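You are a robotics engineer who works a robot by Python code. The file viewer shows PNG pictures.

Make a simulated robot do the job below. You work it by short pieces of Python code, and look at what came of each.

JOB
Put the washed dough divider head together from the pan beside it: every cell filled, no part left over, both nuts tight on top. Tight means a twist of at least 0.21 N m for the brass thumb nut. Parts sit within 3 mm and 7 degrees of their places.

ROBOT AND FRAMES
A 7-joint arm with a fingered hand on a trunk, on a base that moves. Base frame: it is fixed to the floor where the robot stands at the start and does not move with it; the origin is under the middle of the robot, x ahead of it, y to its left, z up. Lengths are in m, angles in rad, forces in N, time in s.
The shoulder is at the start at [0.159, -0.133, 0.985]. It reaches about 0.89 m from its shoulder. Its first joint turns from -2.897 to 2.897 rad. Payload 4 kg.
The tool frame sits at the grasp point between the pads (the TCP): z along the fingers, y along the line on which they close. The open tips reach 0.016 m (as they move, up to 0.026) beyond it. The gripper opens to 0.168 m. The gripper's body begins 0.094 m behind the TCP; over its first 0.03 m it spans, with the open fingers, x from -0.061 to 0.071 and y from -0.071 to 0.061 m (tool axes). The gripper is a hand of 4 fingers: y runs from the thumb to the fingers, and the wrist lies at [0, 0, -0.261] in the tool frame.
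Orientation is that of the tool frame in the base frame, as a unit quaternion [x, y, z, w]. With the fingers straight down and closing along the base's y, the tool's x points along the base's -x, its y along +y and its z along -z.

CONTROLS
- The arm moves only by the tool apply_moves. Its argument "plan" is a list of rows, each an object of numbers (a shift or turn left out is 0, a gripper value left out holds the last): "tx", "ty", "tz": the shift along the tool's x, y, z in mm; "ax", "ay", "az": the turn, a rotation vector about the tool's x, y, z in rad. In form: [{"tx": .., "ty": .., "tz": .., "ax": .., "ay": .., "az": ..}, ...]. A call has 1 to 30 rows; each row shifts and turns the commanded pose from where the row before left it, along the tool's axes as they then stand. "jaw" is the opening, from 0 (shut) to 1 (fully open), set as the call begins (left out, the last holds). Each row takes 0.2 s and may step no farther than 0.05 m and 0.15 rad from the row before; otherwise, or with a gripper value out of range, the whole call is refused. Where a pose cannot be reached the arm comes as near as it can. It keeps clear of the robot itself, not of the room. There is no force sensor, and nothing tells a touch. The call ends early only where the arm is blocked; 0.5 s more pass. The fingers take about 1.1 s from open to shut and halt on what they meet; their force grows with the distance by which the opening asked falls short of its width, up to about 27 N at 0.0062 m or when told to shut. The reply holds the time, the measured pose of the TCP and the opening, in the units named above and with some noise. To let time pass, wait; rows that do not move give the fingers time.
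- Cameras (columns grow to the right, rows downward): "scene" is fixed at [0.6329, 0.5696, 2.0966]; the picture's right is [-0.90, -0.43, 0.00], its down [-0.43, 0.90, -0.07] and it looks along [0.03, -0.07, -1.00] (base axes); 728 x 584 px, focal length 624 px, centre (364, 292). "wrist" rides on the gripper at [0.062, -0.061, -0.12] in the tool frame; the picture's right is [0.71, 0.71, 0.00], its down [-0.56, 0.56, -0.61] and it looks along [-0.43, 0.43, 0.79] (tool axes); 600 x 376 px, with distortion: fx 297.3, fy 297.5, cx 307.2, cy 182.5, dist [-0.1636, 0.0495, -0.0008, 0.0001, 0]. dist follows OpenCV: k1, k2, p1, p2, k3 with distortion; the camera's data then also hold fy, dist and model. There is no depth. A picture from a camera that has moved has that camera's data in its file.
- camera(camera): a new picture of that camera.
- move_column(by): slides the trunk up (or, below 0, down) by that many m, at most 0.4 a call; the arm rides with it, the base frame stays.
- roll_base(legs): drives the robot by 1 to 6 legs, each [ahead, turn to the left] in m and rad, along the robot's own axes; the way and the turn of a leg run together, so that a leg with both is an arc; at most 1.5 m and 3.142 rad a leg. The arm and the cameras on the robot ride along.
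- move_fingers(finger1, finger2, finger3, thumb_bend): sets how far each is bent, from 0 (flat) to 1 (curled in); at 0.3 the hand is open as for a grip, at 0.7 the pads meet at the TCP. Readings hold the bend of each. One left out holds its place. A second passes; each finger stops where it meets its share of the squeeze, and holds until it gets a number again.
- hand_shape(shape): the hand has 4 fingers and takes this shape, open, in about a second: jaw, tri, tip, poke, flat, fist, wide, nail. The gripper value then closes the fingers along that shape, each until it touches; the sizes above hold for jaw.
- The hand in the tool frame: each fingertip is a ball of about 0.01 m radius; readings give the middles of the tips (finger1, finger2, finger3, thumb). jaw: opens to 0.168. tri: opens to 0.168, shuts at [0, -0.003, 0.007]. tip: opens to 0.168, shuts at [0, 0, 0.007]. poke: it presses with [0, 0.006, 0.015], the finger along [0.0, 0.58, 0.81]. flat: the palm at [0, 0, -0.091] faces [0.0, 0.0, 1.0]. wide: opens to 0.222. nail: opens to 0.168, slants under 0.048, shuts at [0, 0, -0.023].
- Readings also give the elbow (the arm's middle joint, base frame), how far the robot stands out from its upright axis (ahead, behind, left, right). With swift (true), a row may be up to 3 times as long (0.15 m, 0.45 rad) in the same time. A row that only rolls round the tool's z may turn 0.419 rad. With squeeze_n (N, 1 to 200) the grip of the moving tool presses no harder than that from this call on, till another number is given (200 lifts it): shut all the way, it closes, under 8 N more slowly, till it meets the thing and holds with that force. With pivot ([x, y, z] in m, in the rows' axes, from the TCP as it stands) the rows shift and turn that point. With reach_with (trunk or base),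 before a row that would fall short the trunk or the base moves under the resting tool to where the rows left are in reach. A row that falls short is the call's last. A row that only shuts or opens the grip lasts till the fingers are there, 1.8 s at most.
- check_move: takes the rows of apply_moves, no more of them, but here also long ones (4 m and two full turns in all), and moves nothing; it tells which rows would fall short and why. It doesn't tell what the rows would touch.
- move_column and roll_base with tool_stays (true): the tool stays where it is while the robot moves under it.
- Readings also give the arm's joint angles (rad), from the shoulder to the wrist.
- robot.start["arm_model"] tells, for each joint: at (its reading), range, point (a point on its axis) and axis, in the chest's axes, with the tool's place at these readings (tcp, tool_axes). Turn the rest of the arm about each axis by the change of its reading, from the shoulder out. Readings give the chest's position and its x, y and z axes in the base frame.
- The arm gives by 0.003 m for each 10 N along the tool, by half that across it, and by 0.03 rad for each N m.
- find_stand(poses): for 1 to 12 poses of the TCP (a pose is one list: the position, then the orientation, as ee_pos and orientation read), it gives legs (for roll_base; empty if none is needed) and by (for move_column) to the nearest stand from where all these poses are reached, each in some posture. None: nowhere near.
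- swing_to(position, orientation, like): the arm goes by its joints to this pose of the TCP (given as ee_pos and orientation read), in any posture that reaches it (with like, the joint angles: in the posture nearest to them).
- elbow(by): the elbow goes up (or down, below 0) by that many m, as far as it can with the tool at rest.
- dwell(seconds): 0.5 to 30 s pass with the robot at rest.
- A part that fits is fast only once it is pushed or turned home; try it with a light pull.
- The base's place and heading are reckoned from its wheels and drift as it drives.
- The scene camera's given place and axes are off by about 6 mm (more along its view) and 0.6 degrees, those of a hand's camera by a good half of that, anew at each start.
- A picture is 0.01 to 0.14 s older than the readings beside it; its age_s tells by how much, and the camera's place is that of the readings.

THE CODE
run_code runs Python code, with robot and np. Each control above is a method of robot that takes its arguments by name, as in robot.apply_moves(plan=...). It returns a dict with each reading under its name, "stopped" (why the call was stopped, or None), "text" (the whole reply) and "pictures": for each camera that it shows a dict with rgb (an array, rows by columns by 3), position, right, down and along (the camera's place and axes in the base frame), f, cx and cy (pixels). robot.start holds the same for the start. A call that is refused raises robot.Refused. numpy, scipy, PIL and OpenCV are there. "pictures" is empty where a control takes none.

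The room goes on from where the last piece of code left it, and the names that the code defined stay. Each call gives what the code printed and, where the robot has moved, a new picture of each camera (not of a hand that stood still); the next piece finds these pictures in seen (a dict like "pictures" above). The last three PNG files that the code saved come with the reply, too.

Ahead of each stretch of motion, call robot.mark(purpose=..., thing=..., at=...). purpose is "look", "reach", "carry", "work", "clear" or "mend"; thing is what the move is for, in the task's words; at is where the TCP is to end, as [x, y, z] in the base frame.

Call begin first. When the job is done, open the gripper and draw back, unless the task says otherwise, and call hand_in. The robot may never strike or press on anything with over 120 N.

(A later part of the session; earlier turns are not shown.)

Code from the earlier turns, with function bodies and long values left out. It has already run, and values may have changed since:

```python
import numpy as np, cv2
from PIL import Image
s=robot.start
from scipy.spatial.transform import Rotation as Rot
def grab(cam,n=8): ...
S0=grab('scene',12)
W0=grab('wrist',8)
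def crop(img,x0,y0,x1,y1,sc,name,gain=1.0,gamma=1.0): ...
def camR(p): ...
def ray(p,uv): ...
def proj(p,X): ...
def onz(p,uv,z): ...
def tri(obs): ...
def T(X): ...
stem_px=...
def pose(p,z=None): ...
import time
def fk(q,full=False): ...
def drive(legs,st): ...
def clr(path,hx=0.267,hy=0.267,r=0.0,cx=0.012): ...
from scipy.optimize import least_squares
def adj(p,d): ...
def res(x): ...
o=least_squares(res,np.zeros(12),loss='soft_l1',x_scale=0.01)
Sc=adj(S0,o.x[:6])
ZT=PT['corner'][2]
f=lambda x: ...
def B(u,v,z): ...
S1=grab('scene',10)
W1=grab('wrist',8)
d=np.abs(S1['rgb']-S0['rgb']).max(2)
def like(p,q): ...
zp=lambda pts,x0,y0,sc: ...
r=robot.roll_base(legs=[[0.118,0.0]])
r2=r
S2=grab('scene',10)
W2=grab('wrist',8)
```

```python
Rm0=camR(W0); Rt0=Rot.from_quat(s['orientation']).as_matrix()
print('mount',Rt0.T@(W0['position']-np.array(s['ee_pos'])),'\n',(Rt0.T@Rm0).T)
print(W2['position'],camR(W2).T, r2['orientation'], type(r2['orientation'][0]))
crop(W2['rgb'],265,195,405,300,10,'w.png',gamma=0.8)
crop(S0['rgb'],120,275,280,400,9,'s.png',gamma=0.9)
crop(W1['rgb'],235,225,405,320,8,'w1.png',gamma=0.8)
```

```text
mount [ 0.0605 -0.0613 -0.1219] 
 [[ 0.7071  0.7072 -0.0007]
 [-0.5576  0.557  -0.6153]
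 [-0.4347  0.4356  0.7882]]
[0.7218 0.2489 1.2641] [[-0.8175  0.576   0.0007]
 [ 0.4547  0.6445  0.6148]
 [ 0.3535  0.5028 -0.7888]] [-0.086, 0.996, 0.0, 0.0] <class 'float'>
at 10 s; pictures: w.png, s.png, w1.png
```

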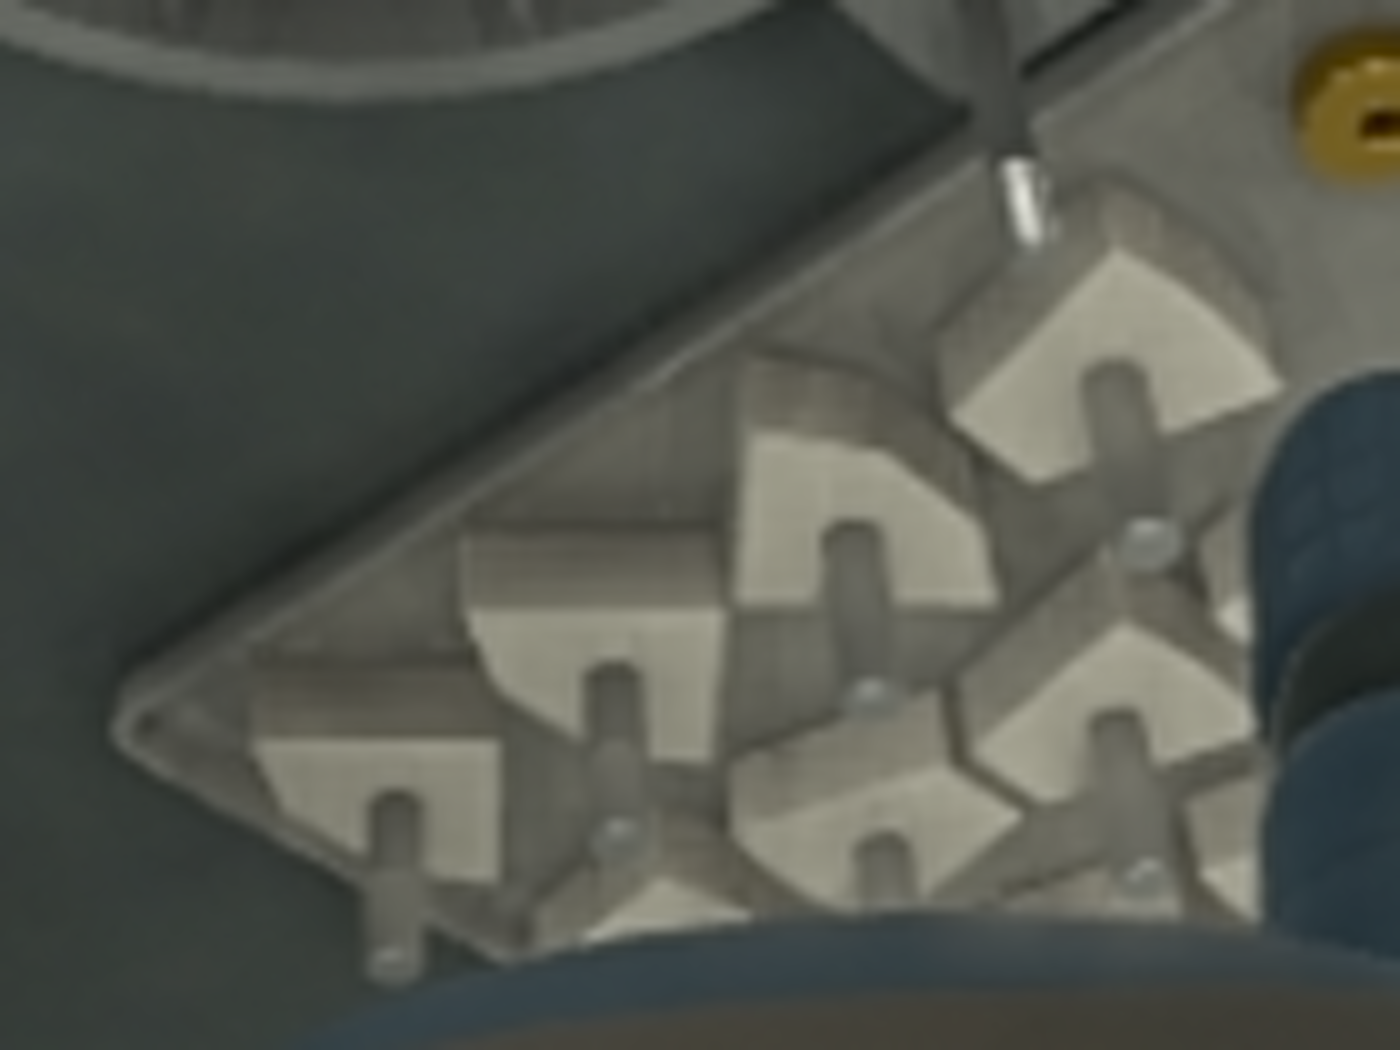

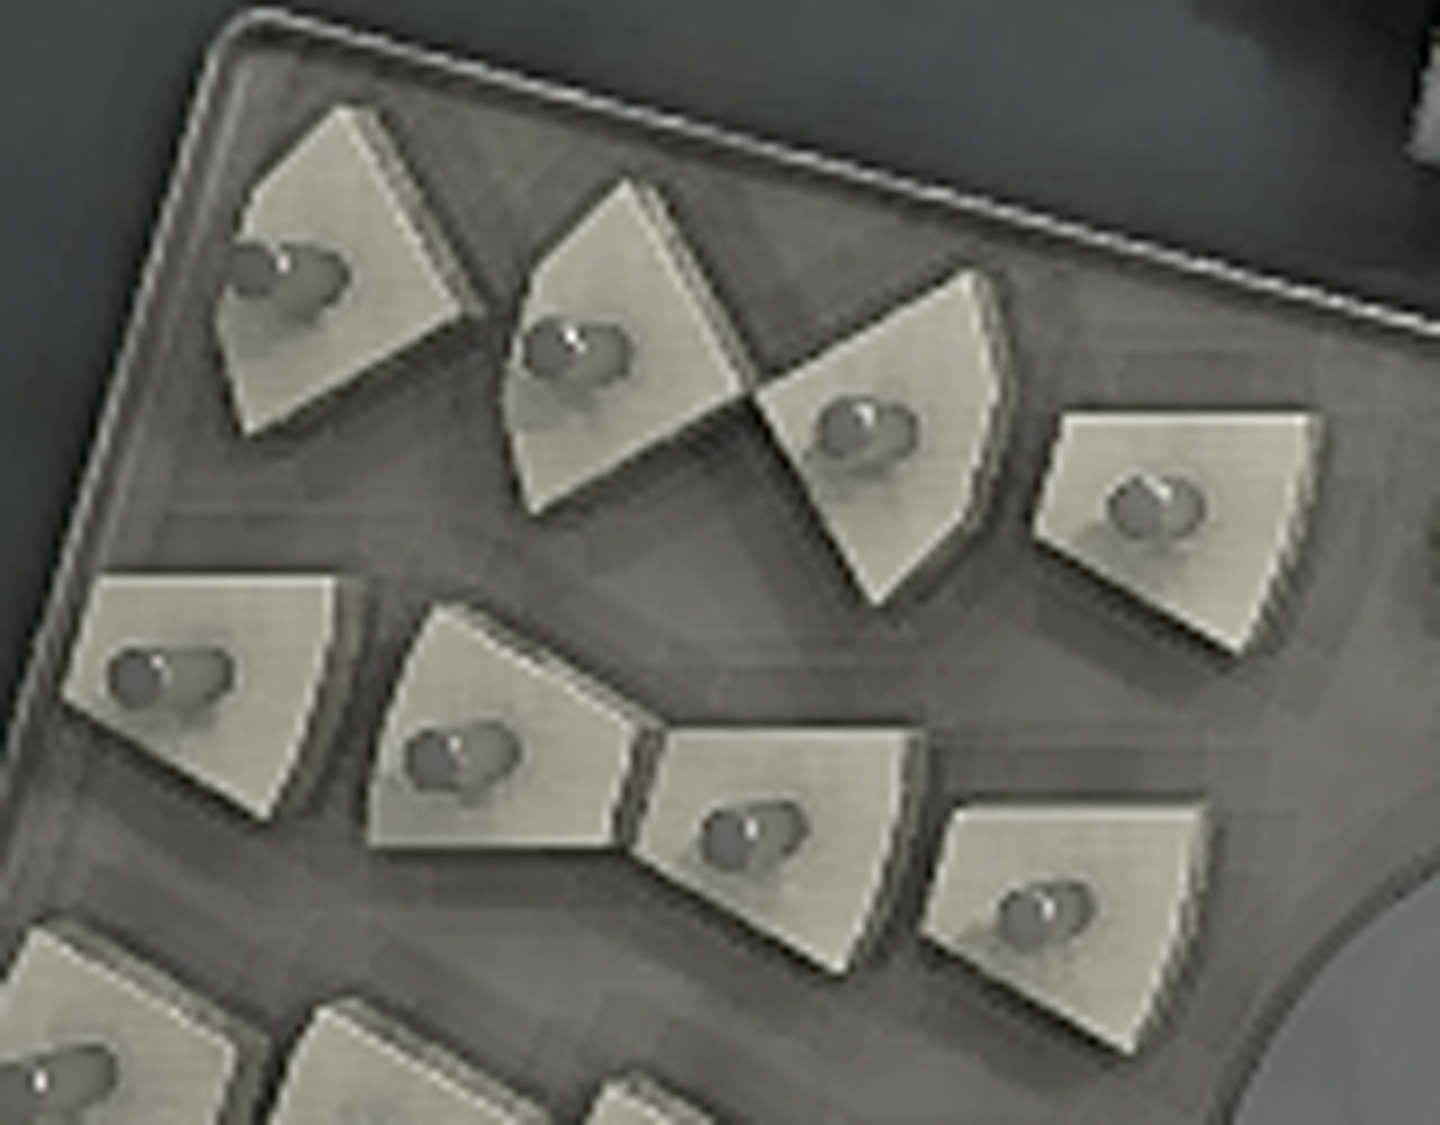

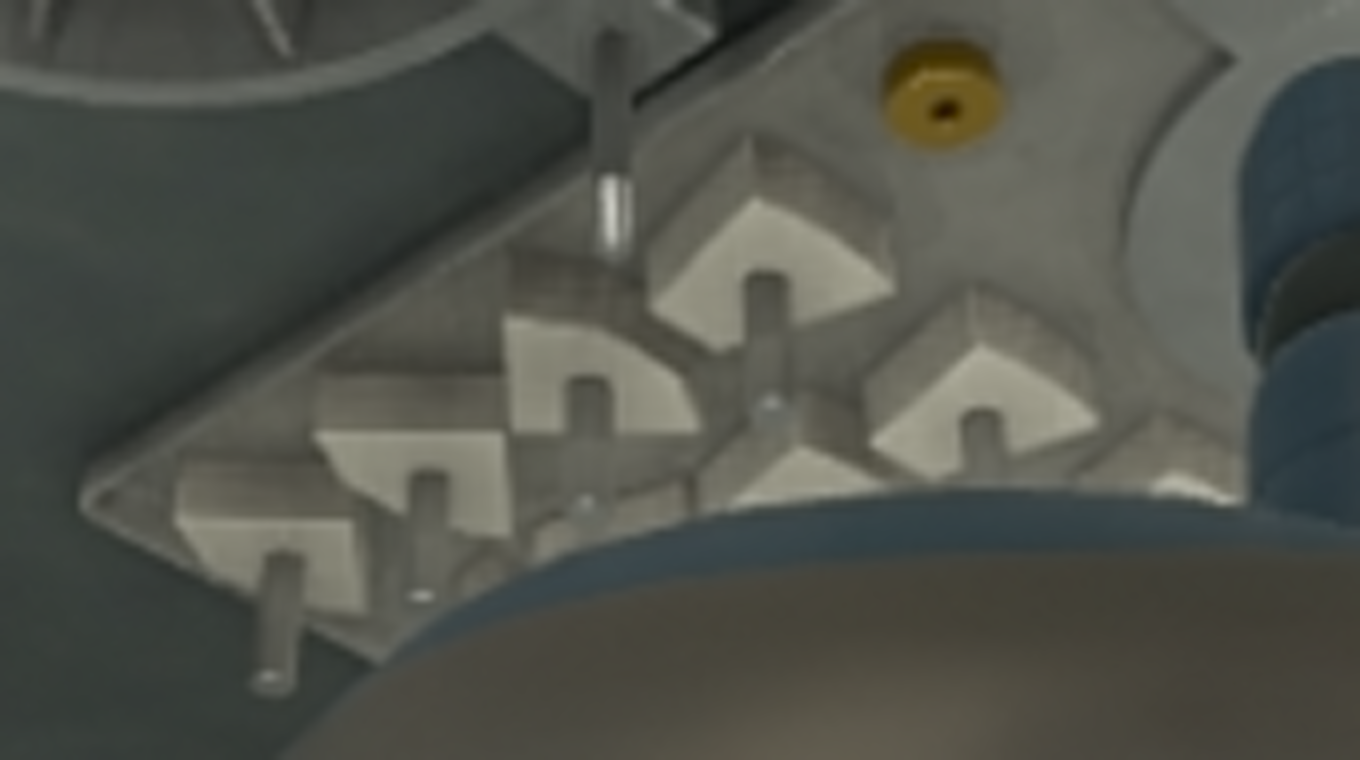

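```python
zS=lambda p:(120+p[0]/9,275+p[1]/9); zW=lambda p:(265+p[0]/10,195+p[1]/10); zW1=lambda p:(235+p[0]/8,225+p[1]/8)
hS=lambda p:(220+p[0]/6,115+p[1]/6); hW=lambda p:(130+p[0]/4,p[1]/4)
O={}
inS=[(577,420),(657,465),(705,547),(703,642),(657,722),(574,770),(479,769),(396,722),(351,642),(353,547),(398,466),(481,419)]
inW2=[(546,440),(623,396),(717,398),(795,442),(838,512),(834,588),(786,649),(717,684),(634,683),(563,648),(513,586),(506,510)]
inW1=[(346,650),(409,611),(491,611),(566,649),(612,706),(613,766),(578,815),(521,842),(451,842),(383,813),(332,765),(319,703)]
for i in range(12): O['v%d'%i]=dict(S=hS(inS[i]),W2=hW(inW2[i]),W1=hW(inW1[i]))
O['c']=dict(S=hS((528,595)),W2=hW((673,550)),W1=hW((468,738)))
O['lugA1']=dict(S=hS((706,133)),W2=hW((329,190)),W1=hW((135,450)))
O['lugA2']=dict(S=hS((610,107)),W2=hW((263,265)),W1=hW((90,510)))
O['lugA1b']=dict(W2=hW((353,166)),W1=hW((172,408)))
O['lugB1']=dict(S=hS((445,1088)),W2=hW((988,775)),W1=hW((777,917)))
O['studAtop']=dict(S=hS((630,107)),W2=hW((277,325)))
O['studAbase']=dict(S=hS((643,163)),W2=hW((330,268)),W1=hW((147,513)))
O['studBtop']=dict(S=hS((383,1013)),W2=zW((1033,243)),W1=zW1((617,248)))
O['studBthr']=dict(W2=zW((1015,172)),W1=zW1((614,183)))
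O['studBbase']=dict(S=hS((400,1020)),W2=hW((930,783)),W1=zW1((612,42)))
O['p3a']=dict(S=zS((1066,413)),W2=zW((948,417)),W1=zW1((648,306)))
O['p3b']=dict(S=zS((1309,413)),W2=zW((1118,247)),W1=zW1((758,196)))
O['p3c']=dict(S=zS((1236,653)),W2=zW((1285,387)),W1=zW1((897,291)))
O['p3d']=dict(S=zS((1033,528)),W2=zW((1030,485)),W1=zW1((718,351)))
O['p3bb']=dict(W2=zW((1110,172)),W1=zW1((751,135)))
O['p3stem']=dict(S=zS((1138,507)),W2=zW((1150,542)),W1=zW1((772,410)))
O['p2a']=dict(S=zS((756,394)),W2=zW((737,605)),W1=zW1((510,432)))
O['p2b']=dict(S=zS((972,268)),W2=zW((750,432)),W1=zW1((504,314)))
O['p2e']=dict(S=zS((874,606)),W2=zW((1000,605)),W1=zW1((703,431)))
O['p1a']=dict(S=zS((741,390)),W2=zW((723,608)),W1=zW1((503,432)))
O['p1b']=dict(S=zS((630,180)),W2=zW((468,607)),W1=zW1((313,432)))
O['p1e']=dict(S=zS((531,514)),W2=zW((714,762)),W1=zW1((514,538)))
O['p0a']=dict(S=zS((459,311)),W2=zW((502,742)),W1=zW1((355,520)))
O['p0b']=dict(S=zS((346,103)),W2=zW((254,742)),W1=zW1((175,520)))
O['p0e']=dict(S=zS((245,435)),W2=zW((500,882)),W1=zW1((368,615)))
O['p0stem']=dict(S=zS((252,270)),W2=zW((395,960)),W1=zW1((273,682)))
O['nut1']=dict(S=(80+833/4,260+298/4),W2=hW((1092,828)),W1=hW((892,954)))
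O['nut2']=dict(S=(80+1122/4,260+376/4),W1=hW((1146,793)))
O['lidhole']=dict(S=(80+980/4,260+337/4),W2=hW((1227,725)),W1=hW((1011,865)))
O['card1']=dict(S=(481/2,280/2),W2=hW((177,704)))
O['card2']=dict(S=(461/2,358/2),W2=hW((352,818)))
tips2=np.array(r2['ee_pos'])+np.array(r2['fingertips'])@Rot.from_quat(r2['orientation']).as_matrix().T
def wadj(p,d):
    q=dict(p);R=camR(p); q['position']=np.array(p['position'])+R@d[:3]
    q['right'],q['down'],q['along']=(R@Rot.from_rotvec(d[3:6]).as_matrix()).T
    return q
def cams(x):
    return dict(S=adj(S0,x[:6]),W2=wadj(W2,x[6:12]),W1=adj(wadj(W1,x[6:12]),np.r_[x[12],x[13],0,0,0,x[14]]))
def res(x):
    C=cams(x);r=[(x[:3]-o.x[:3])/0.008,(x[3:6]-o.x[3:6])/0.005,x[6:9]/0.003,x[9:12]/0.004,x[12:15]/0.002]
    r.append((proj(C['S'],tips2[:3])-np.array([(422,171),(347.3,214),(304.5,138)])).ravel()/1.0)
    for k,ob in O.items():
        X,_=tri([(C[c],uv) for c,uv in ob.items()])
        for c,uv in ob.items(): r.append((proj(C[c],X)[0]-uv)/0.3)
    return np.concatenate(r)
o2=least_squares(res,np.r_[o.x[:6],np.zeros(9)],loss='soft_l1',x_scale=0.01,diff_step=None);print(o2.x,o2.cost)
C=cams(o2.x);PT={}
for k,ob in O.items():
    PT[k],e=tri([(C[c],uv) for c,uv in ob.items()]); print(k,PT[k],np.abs(e).max())
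print([np.linalg.norm(PT['v%d'%i]-PT['c']).round(4) for i in range(12)])
```

```text
[ 0.0101 -0.0053 -0.0119  0.0117 -0.0074 -0.0047  0.0009 -0.0016 -0.0005 -0.0036 -0.0063 -0.0071  0.0027 -0.0007 -0.0012] 43.144608961429924
v0 [0.861  0.35   0.9008] 0.2
v1 [0.8313 0.3524 0.8986] 0.2
v2 [0.8062 0.37   0.8994] 0.5
v3 [0.7938 0.3979 0.8998] 0.4
v4 [0.7957 0.4277 0.9008] 0.3
v5 [0.8133 0.4525 0.9003] 0.4
v6 [0.8414 0.4649 0.9002] 0.4
v7 [0.8713 0.4629 0.9006] 0.2
v8 [0.8962 0.4456 0.9005] 0.5
v9 [0.9087 0.4176 0.9002] 0.1
v10 [0.9074 0.3872 0.8993] 0.4
v11 [0.8896 0.3624 0.8987] 0.1
c [0.851  0.4077 0.9008] 0.3
lugA1 [0.8632 0.2478 0.8997] 0.6
lugA2 [0.8958 0.2524 0.8991] 0.4
lugA1b [0.8658 0.2476 0.8607] 0.1
lugB1 [0.807  0.5617 0.9013] 0.3
studAtop [0.8781 0.2649 0.9547] 0.4
studAbase [0.8776 0.2657 0.9022] 0.4
studBtop [0.8256 0.5494 0.9592] 0.4
studBthr [0.8269 0.5505 0.9418] 0.1
studBbase [0.8274 0.5491 0.9038] 0.5
p3a [0.8848 0.6501 0.8886] 0.2
p3b [0.8377 0.6281 0.8886] 0.2
p3c [0.8289 0.6807 0.8889] 0.3
p3d [0.8801 0.6751 0.8902] 0.3
p3bb [0.8345 0.622  0.8756] 0.3
p3stem [0.8545 0.6585 0.9278] 0.3
p2a [0.9464 0.6744 0.8901] 0.2
p2b [0.9166 0.6307 0.8898] 0.3
p2e [0.9031 0.7044 0.8903] 0.3
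p1a [0.9499 0.6753 0.8885] 0.1
p1b [0.9914 0.6447 0.8897] 0.4
p1e [0.9781 0.7181 0.8904] 0.1
p0a [1.0112 0.6861 0.89  ] 0.2
p0b [1.0534 0.656  0.891 ] 0.1
p0e [1.0408 0.7291 0.8909] 0.1
p0stem [1.0425 0.6925 0.9288] 0.1
nut1 [0.7873 0.6332 0.882 ] 0.1
nut2 [0.6455 0.6077 0.8813] 0.1
lidhole [0.7156 0.6203 0.8737] 0.1
card1 [1.0208 0.3393 0.9353] 0.1
card2 [1.0048 0.4142 0.9371] 0.1
[np.float64(0.0586), np.float64(0.0588), np.float64(0.0586), np.float64(0.0581), np.float64(0.0588), np.float64(0.0585), np.float64(0.058), np.float64(0.0588), np.float64(0.0589), np.float64(0.0585), np.float64(0.06), np.float64(0.0596)]
at 10 s; pictures: none, as the robot has not moved
```

```python
from scipy.ndimage import map_coordinates, gaussian_filter1d, gaussian_filter
def gray(p): return np.asarray(p['rgb'],np.float32)@np.array([0.4,0.45,0.15],np.float32)
def Rz(a): c,s_=np.cos(a),np.sin(a); return np.array([[c,-s_,0],[s_,c,0],[0,0,1]])
def pol(r,a,z=0): r,a=np.broadcast_arrays(r,a); return np.stack([r*np.cos(a),r*np.sin(a),np.zeros_like(a)+z],-1)
D=np.radians
# plug outline in the plug's frame (origin: stem axis on top face, x outward); G holds the sizes
G=dict(Ap=0.0567,go=0.003,gi=0.003,Ro=0.1105,rso=0.085,rsi=0.035,th=0.025,sl=0.039,sr=0.0065,Rin=0.114,Rout=0.123,zr=0.012)
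def outline(kind,G):
    if kind=='o':
        g=G['go'];A=G['Ap']+g;wn=A*np.tan(D(15))-g/np.cos(D(15));a=D(15)-np.arcsin(g/G['Ro'])
        V=np.r_[[[A,-wn,0]],pol(G['Ro'],np.linspace(-a,a,5)),[[A,wn,0]]]; V[:,0]-=G['rso']
    else:
        g=G['gi'];A=G['Ap']-g;x=(A-g*np.sin(D(15)))/np.cos(D(15));r=A/np.cos(D(15))
        V=np.array([[g,g,0],[x,g,0],pol(r,D(30)),pol(r,D(60)),[g,x,0]])@Rz(-D(45)).T; V[:,0]-=G['rsi']
    return V   # counter-clockwise
def plug_samples(kind,G,dens=1):
    V=outline(kind,G); n=[10,3,3,3,3,10,5] if kind=='o' else [10,5,5,5,10]
    P=[];Tn=[]
    for i,k in enumerate(n):
        a,b=V[i],V[(i+1)%len(V)];k=k*dens
        lo,hi=(0.1,0.9) if not(kind=='o' and 1<=i<=4) else ((0.35 if i==1 else 0.15),(0.65 if i==4 else 0.85))
        t=np.linspace(lo,hi,k)[:,None];P.append(a+(b-a)*t);Tn.append(np.tile((b-a)/np.linalg.norm(b-a),(k,1)))
    P=np.vstack(P);Tn=np.vstack(Tn);N=np.cross([0,0,1],Tn)  # N points inward
    return P,Tn,N
def head_samples(G):
    Rv=G['Ap']/np.cos(D(15));P=[];Tn=[];ty=[]
    for k in range(12):
        a=D(30*k);rr=np.linspace(0.064,0.106,8)
        if k%3==0: rr=np.r_[np.linspace(0.007,0.052,8),rr]
        P.append(pol(rr,a+0*rr));Tn.append(pol(1+0*rr,a+0*rr));ty+=[0]*len(rr)
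        A,Bv=pol(Rv,a),pol(Rv,a+D(30));t=np.linspace(0.18,0.82,4)[:,None]
        P.append(A+(Bv-A)*t);Tn.append(np.tile((Bv-A)/np.linalg.norm(Bv-A),(4,1)));ty+=[0]*4
    aa=np.array([D(30*k+j) for k in range(12) for j in (7,12,18,23)])
    P.append(pol(G['Rin'],aa,G['zr']));Tn.append(-pol(1+0*aa,aa+D(90)));ty+=[1]*len(aa)
    P.append(pol(G['Rout'],aa,G['zr']));Tn.append(pol(1+0*aa,aa+D(90)));ty+=[1]*len(aa)
    P=np.vstack(P);Tn=np.vstack(Tn)
    return P,Tn,np.cross([0,0,1],Tn),np.array(ty)
def measure(img,cam,X,Tn,N,ty,w=2.5,mask=None,thr=4):
    # ty 1: step, bright on the side N; 0: bright ridge; -1: step dark on side N
    u=proj(cam,X);t=proj(cam,X+Tn*1e-3)-u;t/=np.linalg.norm(t,axis=1,keepdims=True)
    n=np.c_[-t[:,1],t[:,0]];n*=np.sign(((proj(cam,X+N*1e-3)-u)*n).sum(1))[:,None]
    ss=np.arange(-w-2,w+2.01,0.125);prof=0
    for dt in (-0.8,0,0.8):
        q=u[:,None]+n[:,None]*ss[None,:,None]+t[:,None]*dt-0.5
        prof=prof+map_coordinates(img,[q[...,1],q[...,0]],order=3,prefilter=False,mode='nearest')/3
    g1=gaussian_filter1d(prof,3,axis=1,order=1)*8;g2=-gaussian_filter1d(prof,4,axis=1,order=2,truncate=6)*64
    ty=np.broadcast_to(ty,len(X))
    sc=np.where(ty[:,None]==0,g2,g1*ty[:,None]);sc[:,np.abs(ss)>w+0.13]=-1e9
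    i=sc.argmax(1);ar=np.arange(len(X));ok=(np.abs(ss[i])<w)&(sc[ar,i]>thr)
    a,b,c=sc[ar,i-1],sc[ar,i],sc[ar,i+1];off=ss[i]+np.where(ok,0.125*0.5*(a-c)/(a-2*b+c-1e-12),0)
    H_,W_=img.shape;ok&=(u[:,0]>4)&(u[:,0]<W_-4)&(u[:,1]>4)&(u[:,1]<H_-4)&(((X-cam['position'])@cam['along'])>0.03)
    dv=X-cam['position'];ok&=(dv@cam['along'])/np.linalg.norm(dv,axis=1)>0.55
    if mask is not None: ok&=mask[np.clip(u[:,1].astype(int),0,H_-1),np.clip(u[:,0].astype(int),0,W_-1)]==0
    return u+n*off[:,None],n,ok,b
def seg_dist(o,X,a,b):
    # least distance between sight lines o->X and the segment a-b
    d=X-o;L=np.linalg.norm(d,axis=1,keepdims=True);d=d/L
    pts=a+(b-a)*np.linspace(0,1,14)[:,None]-o
    t=np.minimum(d@pts.T,L);return np.linalg.norm(pts[None]-t[...,None]*d[:,None],axis=2).min(1)
def mkmask(polys,sc=1):
    m=np.zeros((376,600),np.uint8)
    for p_ in polys: cv2.fillPoly(m,[(np.array(p_)/sc).astype(np.int32)],1)
    return cv2.dilate(m,np.ones((7,7),np.uint8))
PALM=[(60,940),(180,800),(320,775),(500,800),(630,820),(720,750),(870,712),(1040,730),(1150,670),(1340,800),(1340,940)]
M_open=mkmask([PALM,[(240,0),(430,0),(405,300),(470,640),(475,575),(560,575),(570,830),(140,830),(140,260)],[(1100,0),(1500,0),(1500,130),(1330,150),(1395,340),(1345,780),(975,760),(975,580),(1065,580),(1125,300)]],2.5)
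kinds=['i','i','i']+['o']*9+['i']+['o']*3
outs=[0,0,1,1, 1,0,1,1, 0,0,0,1, 1,0,0,1]
st_top=onz(C['S'],stem_px,0.928)
PL=np.array([[st_top[i,0],st_top[i,1],D(10.2+180*outs[i])] for i in range(16)]); ZP=0.889
HD=np.array([0.851,0.4077,D(9.8),0.900])
def overlay(p,cam,box,sc,name,curves,pts=None,gamma=0.8):
    x0,y0,x1,y1=box
    c=cv2.resize(np.asarray(p['rgb'][y0:y1,x0:x1],np.float32),None,fx=sc,fy=sc,interpolation=cv2.INTER_CUBIC)
    im=(255*np.clip(c/255,0,1)**gamma).astype(np.uint8).copy()
    for X,col in curves:
        dv=X-cam['position']
        if ((dv@cam['along'])/np.linalg.norm(dv,axis=1)).min()<0.5: continue
        u=(proj(cam,X)-[x0,y0])*sc-0.5;cv2.polylines(im,[(u*16).astype(np.int32)],False,col,1,cv2.LINE_AA,4)
    if pts is not None:
        for u in (pts-[x0,y0])*sc-0.5: cv2.circle(im,(int(u[0]*16),int(u[1]*16)),24,(0,255,0),-1,cv2.LINE_AA,4)
    Image.fromarray(im).save(name)
def circ(r,z=0,n=60): return pol(r,np.linspace(0,2*np.pi,n),z)
def plug_curves(kind,R,t,col=(255,0,0),bottom=False):
    V=outline(kind,G);V=np.r_[V,V[:1]]
    L=[V,circ(G['sr'],0,20),circ(G['sr'],G['sl'],20)]+([V-[0,0,G['th']]] if bottom else [])
    return [(x@R.T+t,col) for x in L]
def head_curves(HD,col=(0,200,255)):
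    Rv=G['Ap']/np.cos(D(15));L=[pol(Rv,D(30.*np.arange(13))),circ(G['Rin'],G['zr']),circ(G['Rout'],G['zr'])]
    L+=[pol(np.linspace(0 if k%3==0 else Rv,G['Rin'],6),D(30.*k)) for k in range(12)]
    return [(x@Rz(HD[2]).T+[HD[0],HD[1],HD[3]],col) for x in L]
def all_curves(): return head_curves(HD)+sum([plug_curves(kinds[i],Rz(PL[i,2]),np.array([PL[i,0],PL[i,1],ZP])) for i in range(16)],[])
overlay(S0,C['S'],(90,130,390,490),4,'s.png',all_curves());overlay(W2,C['W2'],(180,30,420,300),5,'w.png',all_curves())
```

```text
at 10 s; pictures: s.png, w.png
```

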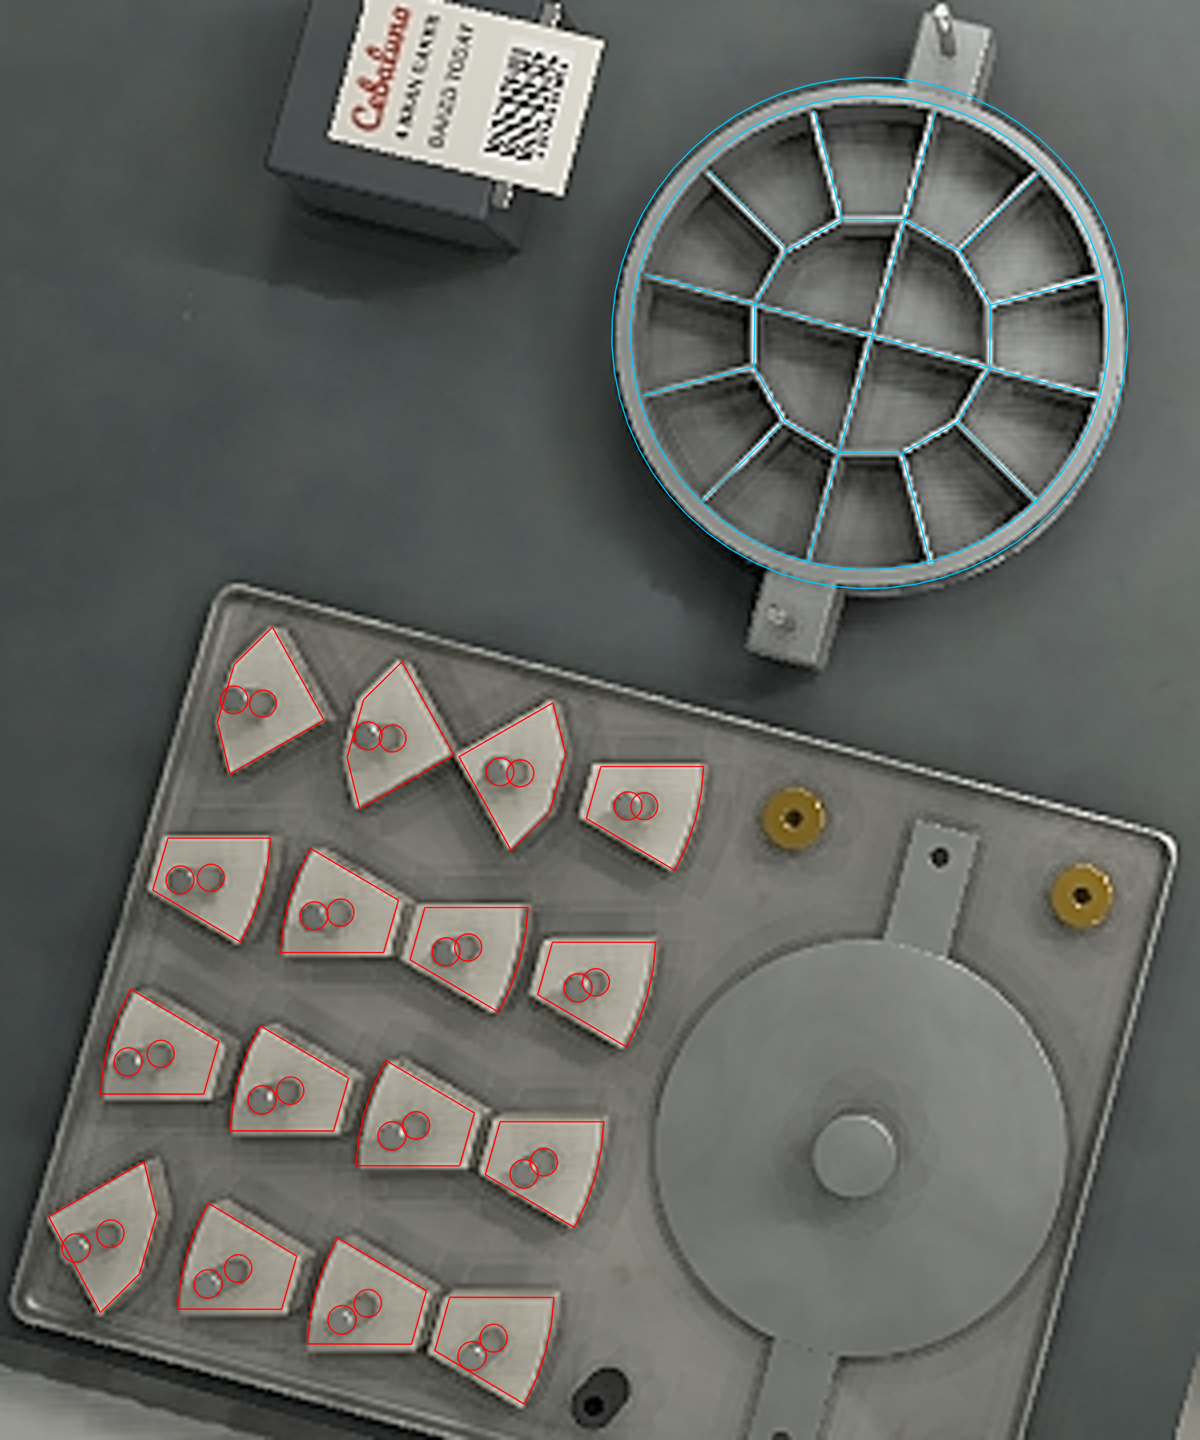

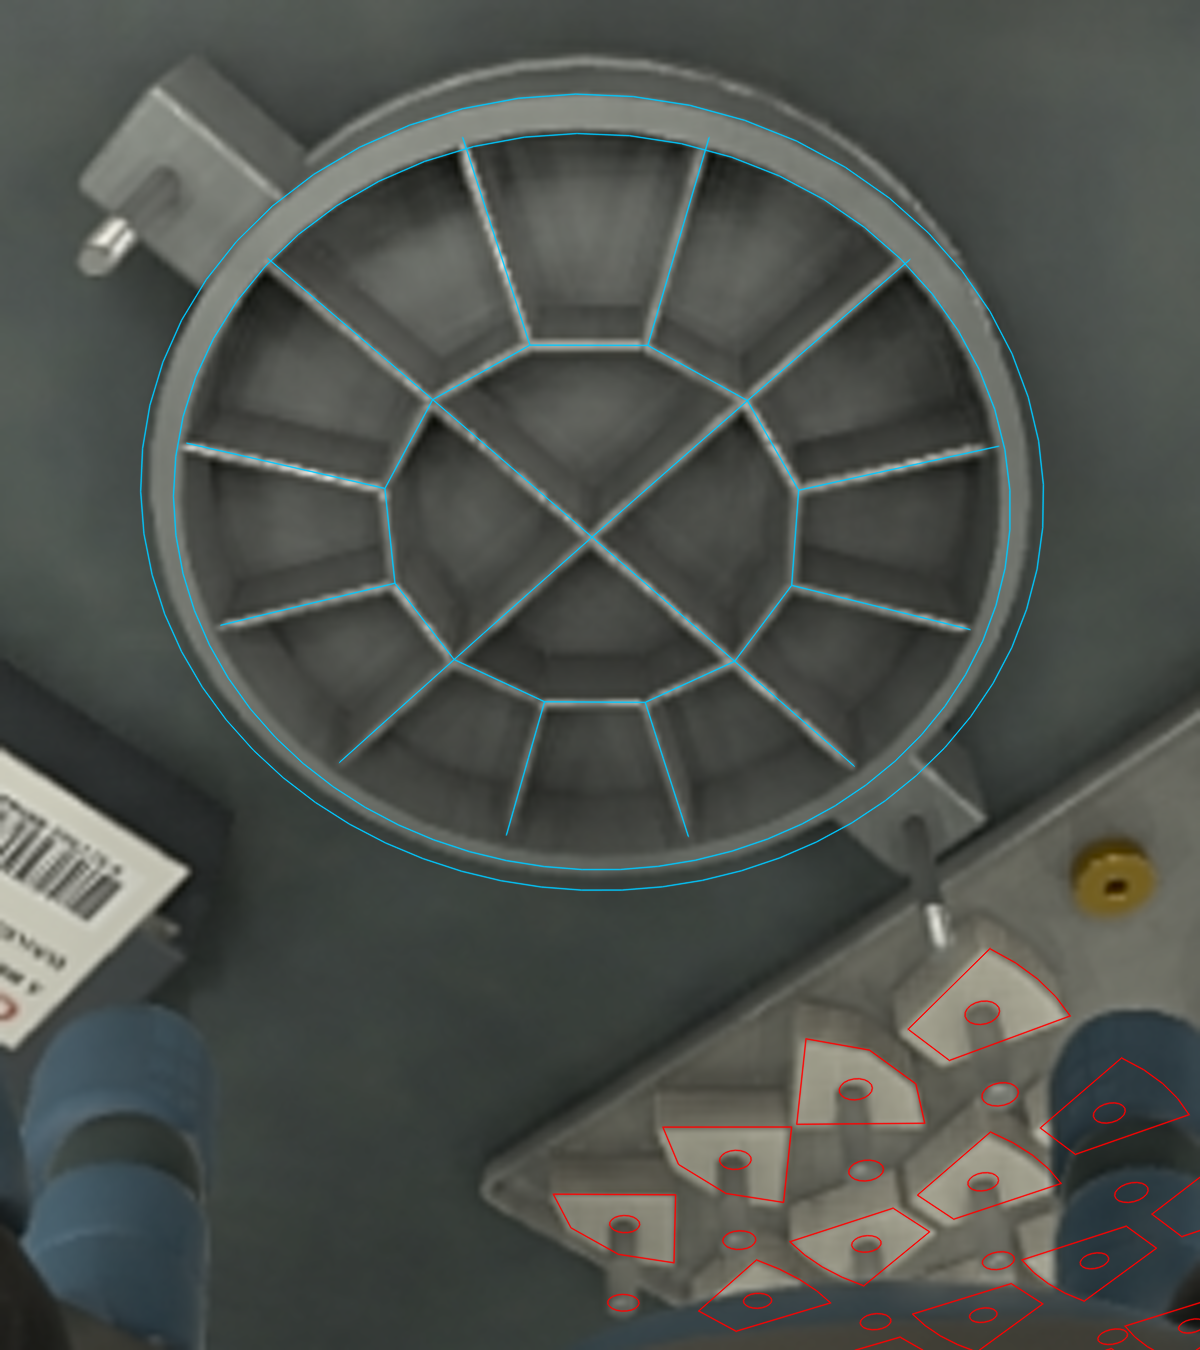

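```python
G.update(Rin=0.1125,Rout=0.1205,zr=0.007,Ro=0.111)
GK=['Ap','go','gi','Ro','Rin','Rout','zr']
CAL=dict(S=o2.x[:6].copy(),W=o2.x[6:12].copy(),bias=np.zeros(2))
VIEWS=[dict(p=S0,k='S',mask=None,pan=list(range(16)),cells={},dv=None,head=True),
       dict(p=W1,k='W',mask=M_open,pan=list(range(16)),cells={},dv=np.r_[o2.x[12:14],0,0,0,o2.x[14]],sig=[.003,.003,.0005,.0005,.0005,.003],head=True),
       dict(p=W2,k='W',mask=M_open,pan=list(range(16)),cells={},dv=np.zeros(6),sig=[.0003]*3+[.0005]*3,head=True)]
def vcam(v,CAL,dv=None):
    if v['k']=='S': return adj(v['p'],CAL['S'])
    return adj(wadj(v['p'],CAL['W']),v['dv'] if dv is None else dv)
def occl(cam,X,stems,skip=None):
    bad=np.zeros(len(X),bool)
    for a,b,rad in stems: bad|=seg_dist(cam['position'],X,a,b)<rad
    return bad
def view_stems(v,extra=0.002):
    L=[(np.array([PL[i,0],PL[i,1],ZP]),np.array([PL[i,0],PL[i,1],ZP+G['sl']]),G['sr']+extra) for i in v['pan']]
    L+=[(np.array([c[0],c[1],0.89]),np.array([c[0],c[1],0.935]),G['sr']+extra+0.001) for c in v['cells'].values()]
    L+=[(np.r_[PT[k][:2],0.9],np.r_[PT[k][:2],0.96],0.007) for k in ('studAbase','studBbase')]
    return L+v.get('occ',[])
def collect(v,w):
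    cam=vcam(v,CAL);img=v.setdefault('g',gray(v['p']));ob=[];stems=view_stems(v,0.003 if v['k']=='S' else 0.002)
    if v['head']:
        P,Tn,N,ty=head_samples(G);R=Rz(HD[2]);X=P@R.T+[HD[0],HD[1],HD[3]]
        m,n,ok,st_=measure(img,cam,X,Tn@R.T,N@R.T,ty,w,v['mask'],3);ok&=~occl(cam,X,stems)
        if v['cells']: ok&=v.get('headok',lambda P,ty:ty==1)(P,ty)
        if ok.sum()>10: ob.append(('h',np.where(ok)[0],m[ok],n[ok]))
    for i in v['pan']:
        P,Tn,N=plug_samples(kinds[i],G);R=Rz(PL[i,2]);X=P@R.T+[PL[i,0],PL[i,1],ZP]
        m,n,ok,st_=measure(img,cam,X,Tn@R.T,N@R.T,1,w,v['mask'],4);ok&=~occl(cam,X,stems)
        if ok.sum()>5: ob.append((i,np.where(ok)[0],m[ok],n[ok]))
    v['ob']=ob
TIPOBS=[(tips2[:3],np.array([(422,171),(347.3,214),(304.5,138)]))]
def ba(w=2.0,freeG=GK,extra=None,verbose=True):
    global HD,PL,ZP
    for v in VIEWS: collect(v,w)
    wv=[v for v in VIEWS if v['k']=='W']
    x0=np.r_[CAL['S'],CAL['W'],CAL['bias']*1e-3,HD,ZP,PL.ravel(),[G[k] for k in freeG],np.concatenate([v['dv'] for v in wv])]
    PL0=PL.copy()
    def unpack(x):
        cal=dict(S=x[:6],W=x[6:12],bias=x[12:14]*1e3);hd=x[14:18];zp_=x[18];pl=x[19:67].reshape(16,3)
        g=dict(G);g.update(zip(freeG,x[67:67+len(freeG)]));dv=x[67+len(freeG):].reshape(-1,6)
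        return cal,hd,zp_,pl,g,dv
    def f(x,det=False):
        cal,hd,zp_,pl,g,dv=unpack(x);r=[];j=0;dd=[]
        HP,_,_,hty=head_samples(g);HX=HP@Rz(hd[2]).T+[hd[0],hd[1],hd[3]];PP={k:plug_samples(k,g)[0] for k in 'io'}
        for v in VIEWS:
            if v['k']=='W': cam=vcam(v,cal,dv[j]);r.append(dv[j]/v['sig']);j+=1;b=cal['bias'][1]
            else: cam=vcam(v,cal);b=cal['bias'][0]
            if not v['ob']: dd.append((0,0));continue
            X=np.vstack([HX[ix] if k=='h' else PP[kinds[k]][ix]@Rz(pl[k,2]).T+[pl[k,0],pl[k,1],zp_] for k,ix,m,n in v['ob']])
            m=np.vstack([o_[2] for o_ in v['ob']]);n=np.vstack([o_[3] for o_ in v['ob']])
            isb=np.concatenate([hty[ix] if k=='h' else np.ones(len(ix)) for k,ix,_,_ in v['ob']])
            e=((proj(cam,X)-m)*n).sum(1)-b*isb; dd.append((len(e),round(float(np.median(np.abs(e))*1.48),3)))
            e=e/0.25; r.append(np.sign(e)*np.sqrt(np.log1p(e*e))*0.6)
        r+=[cal['S'][:3]/0.01,cal['S'][3:]/0.01,cal['W'][:3]/0.003,cal['W'][3:]/0.005,cal['bias']/0.3,(pl-PL0).ravel()/0.05]
        for X,uv in TIPOBS: r.append((proj(adj(S0,cal['S']),X)-uv).ravel()/1.0)
        if extra: r.append(extra(cal))
        return dd if det else np.concatenate(r)
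    o_=least_squares(f,x0,x_scale=1e-3,max_nfev=15)
    cal,HD,ZP,PL,g,dv=unpack(o_.x);CAL.update(cal);G.update(g)
    for v,d_ in zip(wv,dv): v['dv']=d_
    if verbose:
        sd=np.sqrt(np.diag(np.linalg.inv(o_.jac.T@o_.jac)))
        print('fit',f(o_.x,True));print(CAL,'\n sdW',sd[6:12]);print('HD',HD,sd[14:18],'ZP',round(ZP,4),{k:round(float(G[k]),4) for k in G})
t0=time.time()
ba(2.5,verbose=False);ba(1.5,verbose=False);ba(1.2);print(time.time()-t0)
print(np.c_[T(np.c_[PL[:,:2],PL[:,0]*0])[:,:2],np.degrees(PL[:,2])])
allm=lambda v:np.vstack([o_[2] for o_ in v['ob']])
overlay(S0,vcam(VIEWS[0],CAL),(90,130,390,490),4,'s.png',all_curves(),allm(VIEWS[0]));overlay(W2,vcam(VIEWS[2],CAL),(180,30,420,300),5,'w.png',all_curves(),allm(VIEWS[2]))
```

```text
fit [(821, 0.113), (415, 0.116), (441, 0.122)]
{'S': array([ 0.0133, -0.0011, -0.013 ,  0.0076, -0.0035, -0.0038]), 'W': array([ 0.0005, -0.0001,  0.0007,  0.0035, -0.0037, -0.008 ]), 'bias': array([0.1005, 0.1536])} 
 sdW [0.0015 0.0024 0.0021 0.0013 0.0025 0.0031]
HD [0.8504 0.4073 0.1763 0.8986] [0.0016 0.0014 0.0038 0.0045] ZP 0.8863 {'Ap': 0.0566, 'go': 0.0025, 'gi': 0.0027, 'Ro': 0.1115, 'rso': 0.085, 'rsi': 0.035, 'th': 0.025, 'sl': 0.039, 'sr': 0.0065, 'Rin': 0.1131, 'Rout': 0.1209, 'zr': 0.0053}
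12.204598188400269
[[  0.5281   0.6907  10.3169]
 [  0.4648   0.6907  10.3688]
 [  0.4001   0.6907 190.5484]
 [  0.3397   0.6908 190.5844]
 [  0.5304   0.7779 190.3188]
 [  0.4615   0.7779  10.143 ]
 [  0.4034   0.7779 190.7311]
 [  0.3398   0.7778 190.571 ]
 [  0.5249   0.8654  10.3008]
 [  0.4614   0.8654  10.6758]
 [  0.398    0.8649  10.2542]
 [  0.3396   0.8655 190.2183]
 [  0.5269   0.9525 190.2388]
 [  0.4614   0.9526  10.4307]
 [  0.3979   0.9527  10.6179]
 [  0.3397   0.9525 190.2926]]
at 10 s; pictures: s.png, w.png
```

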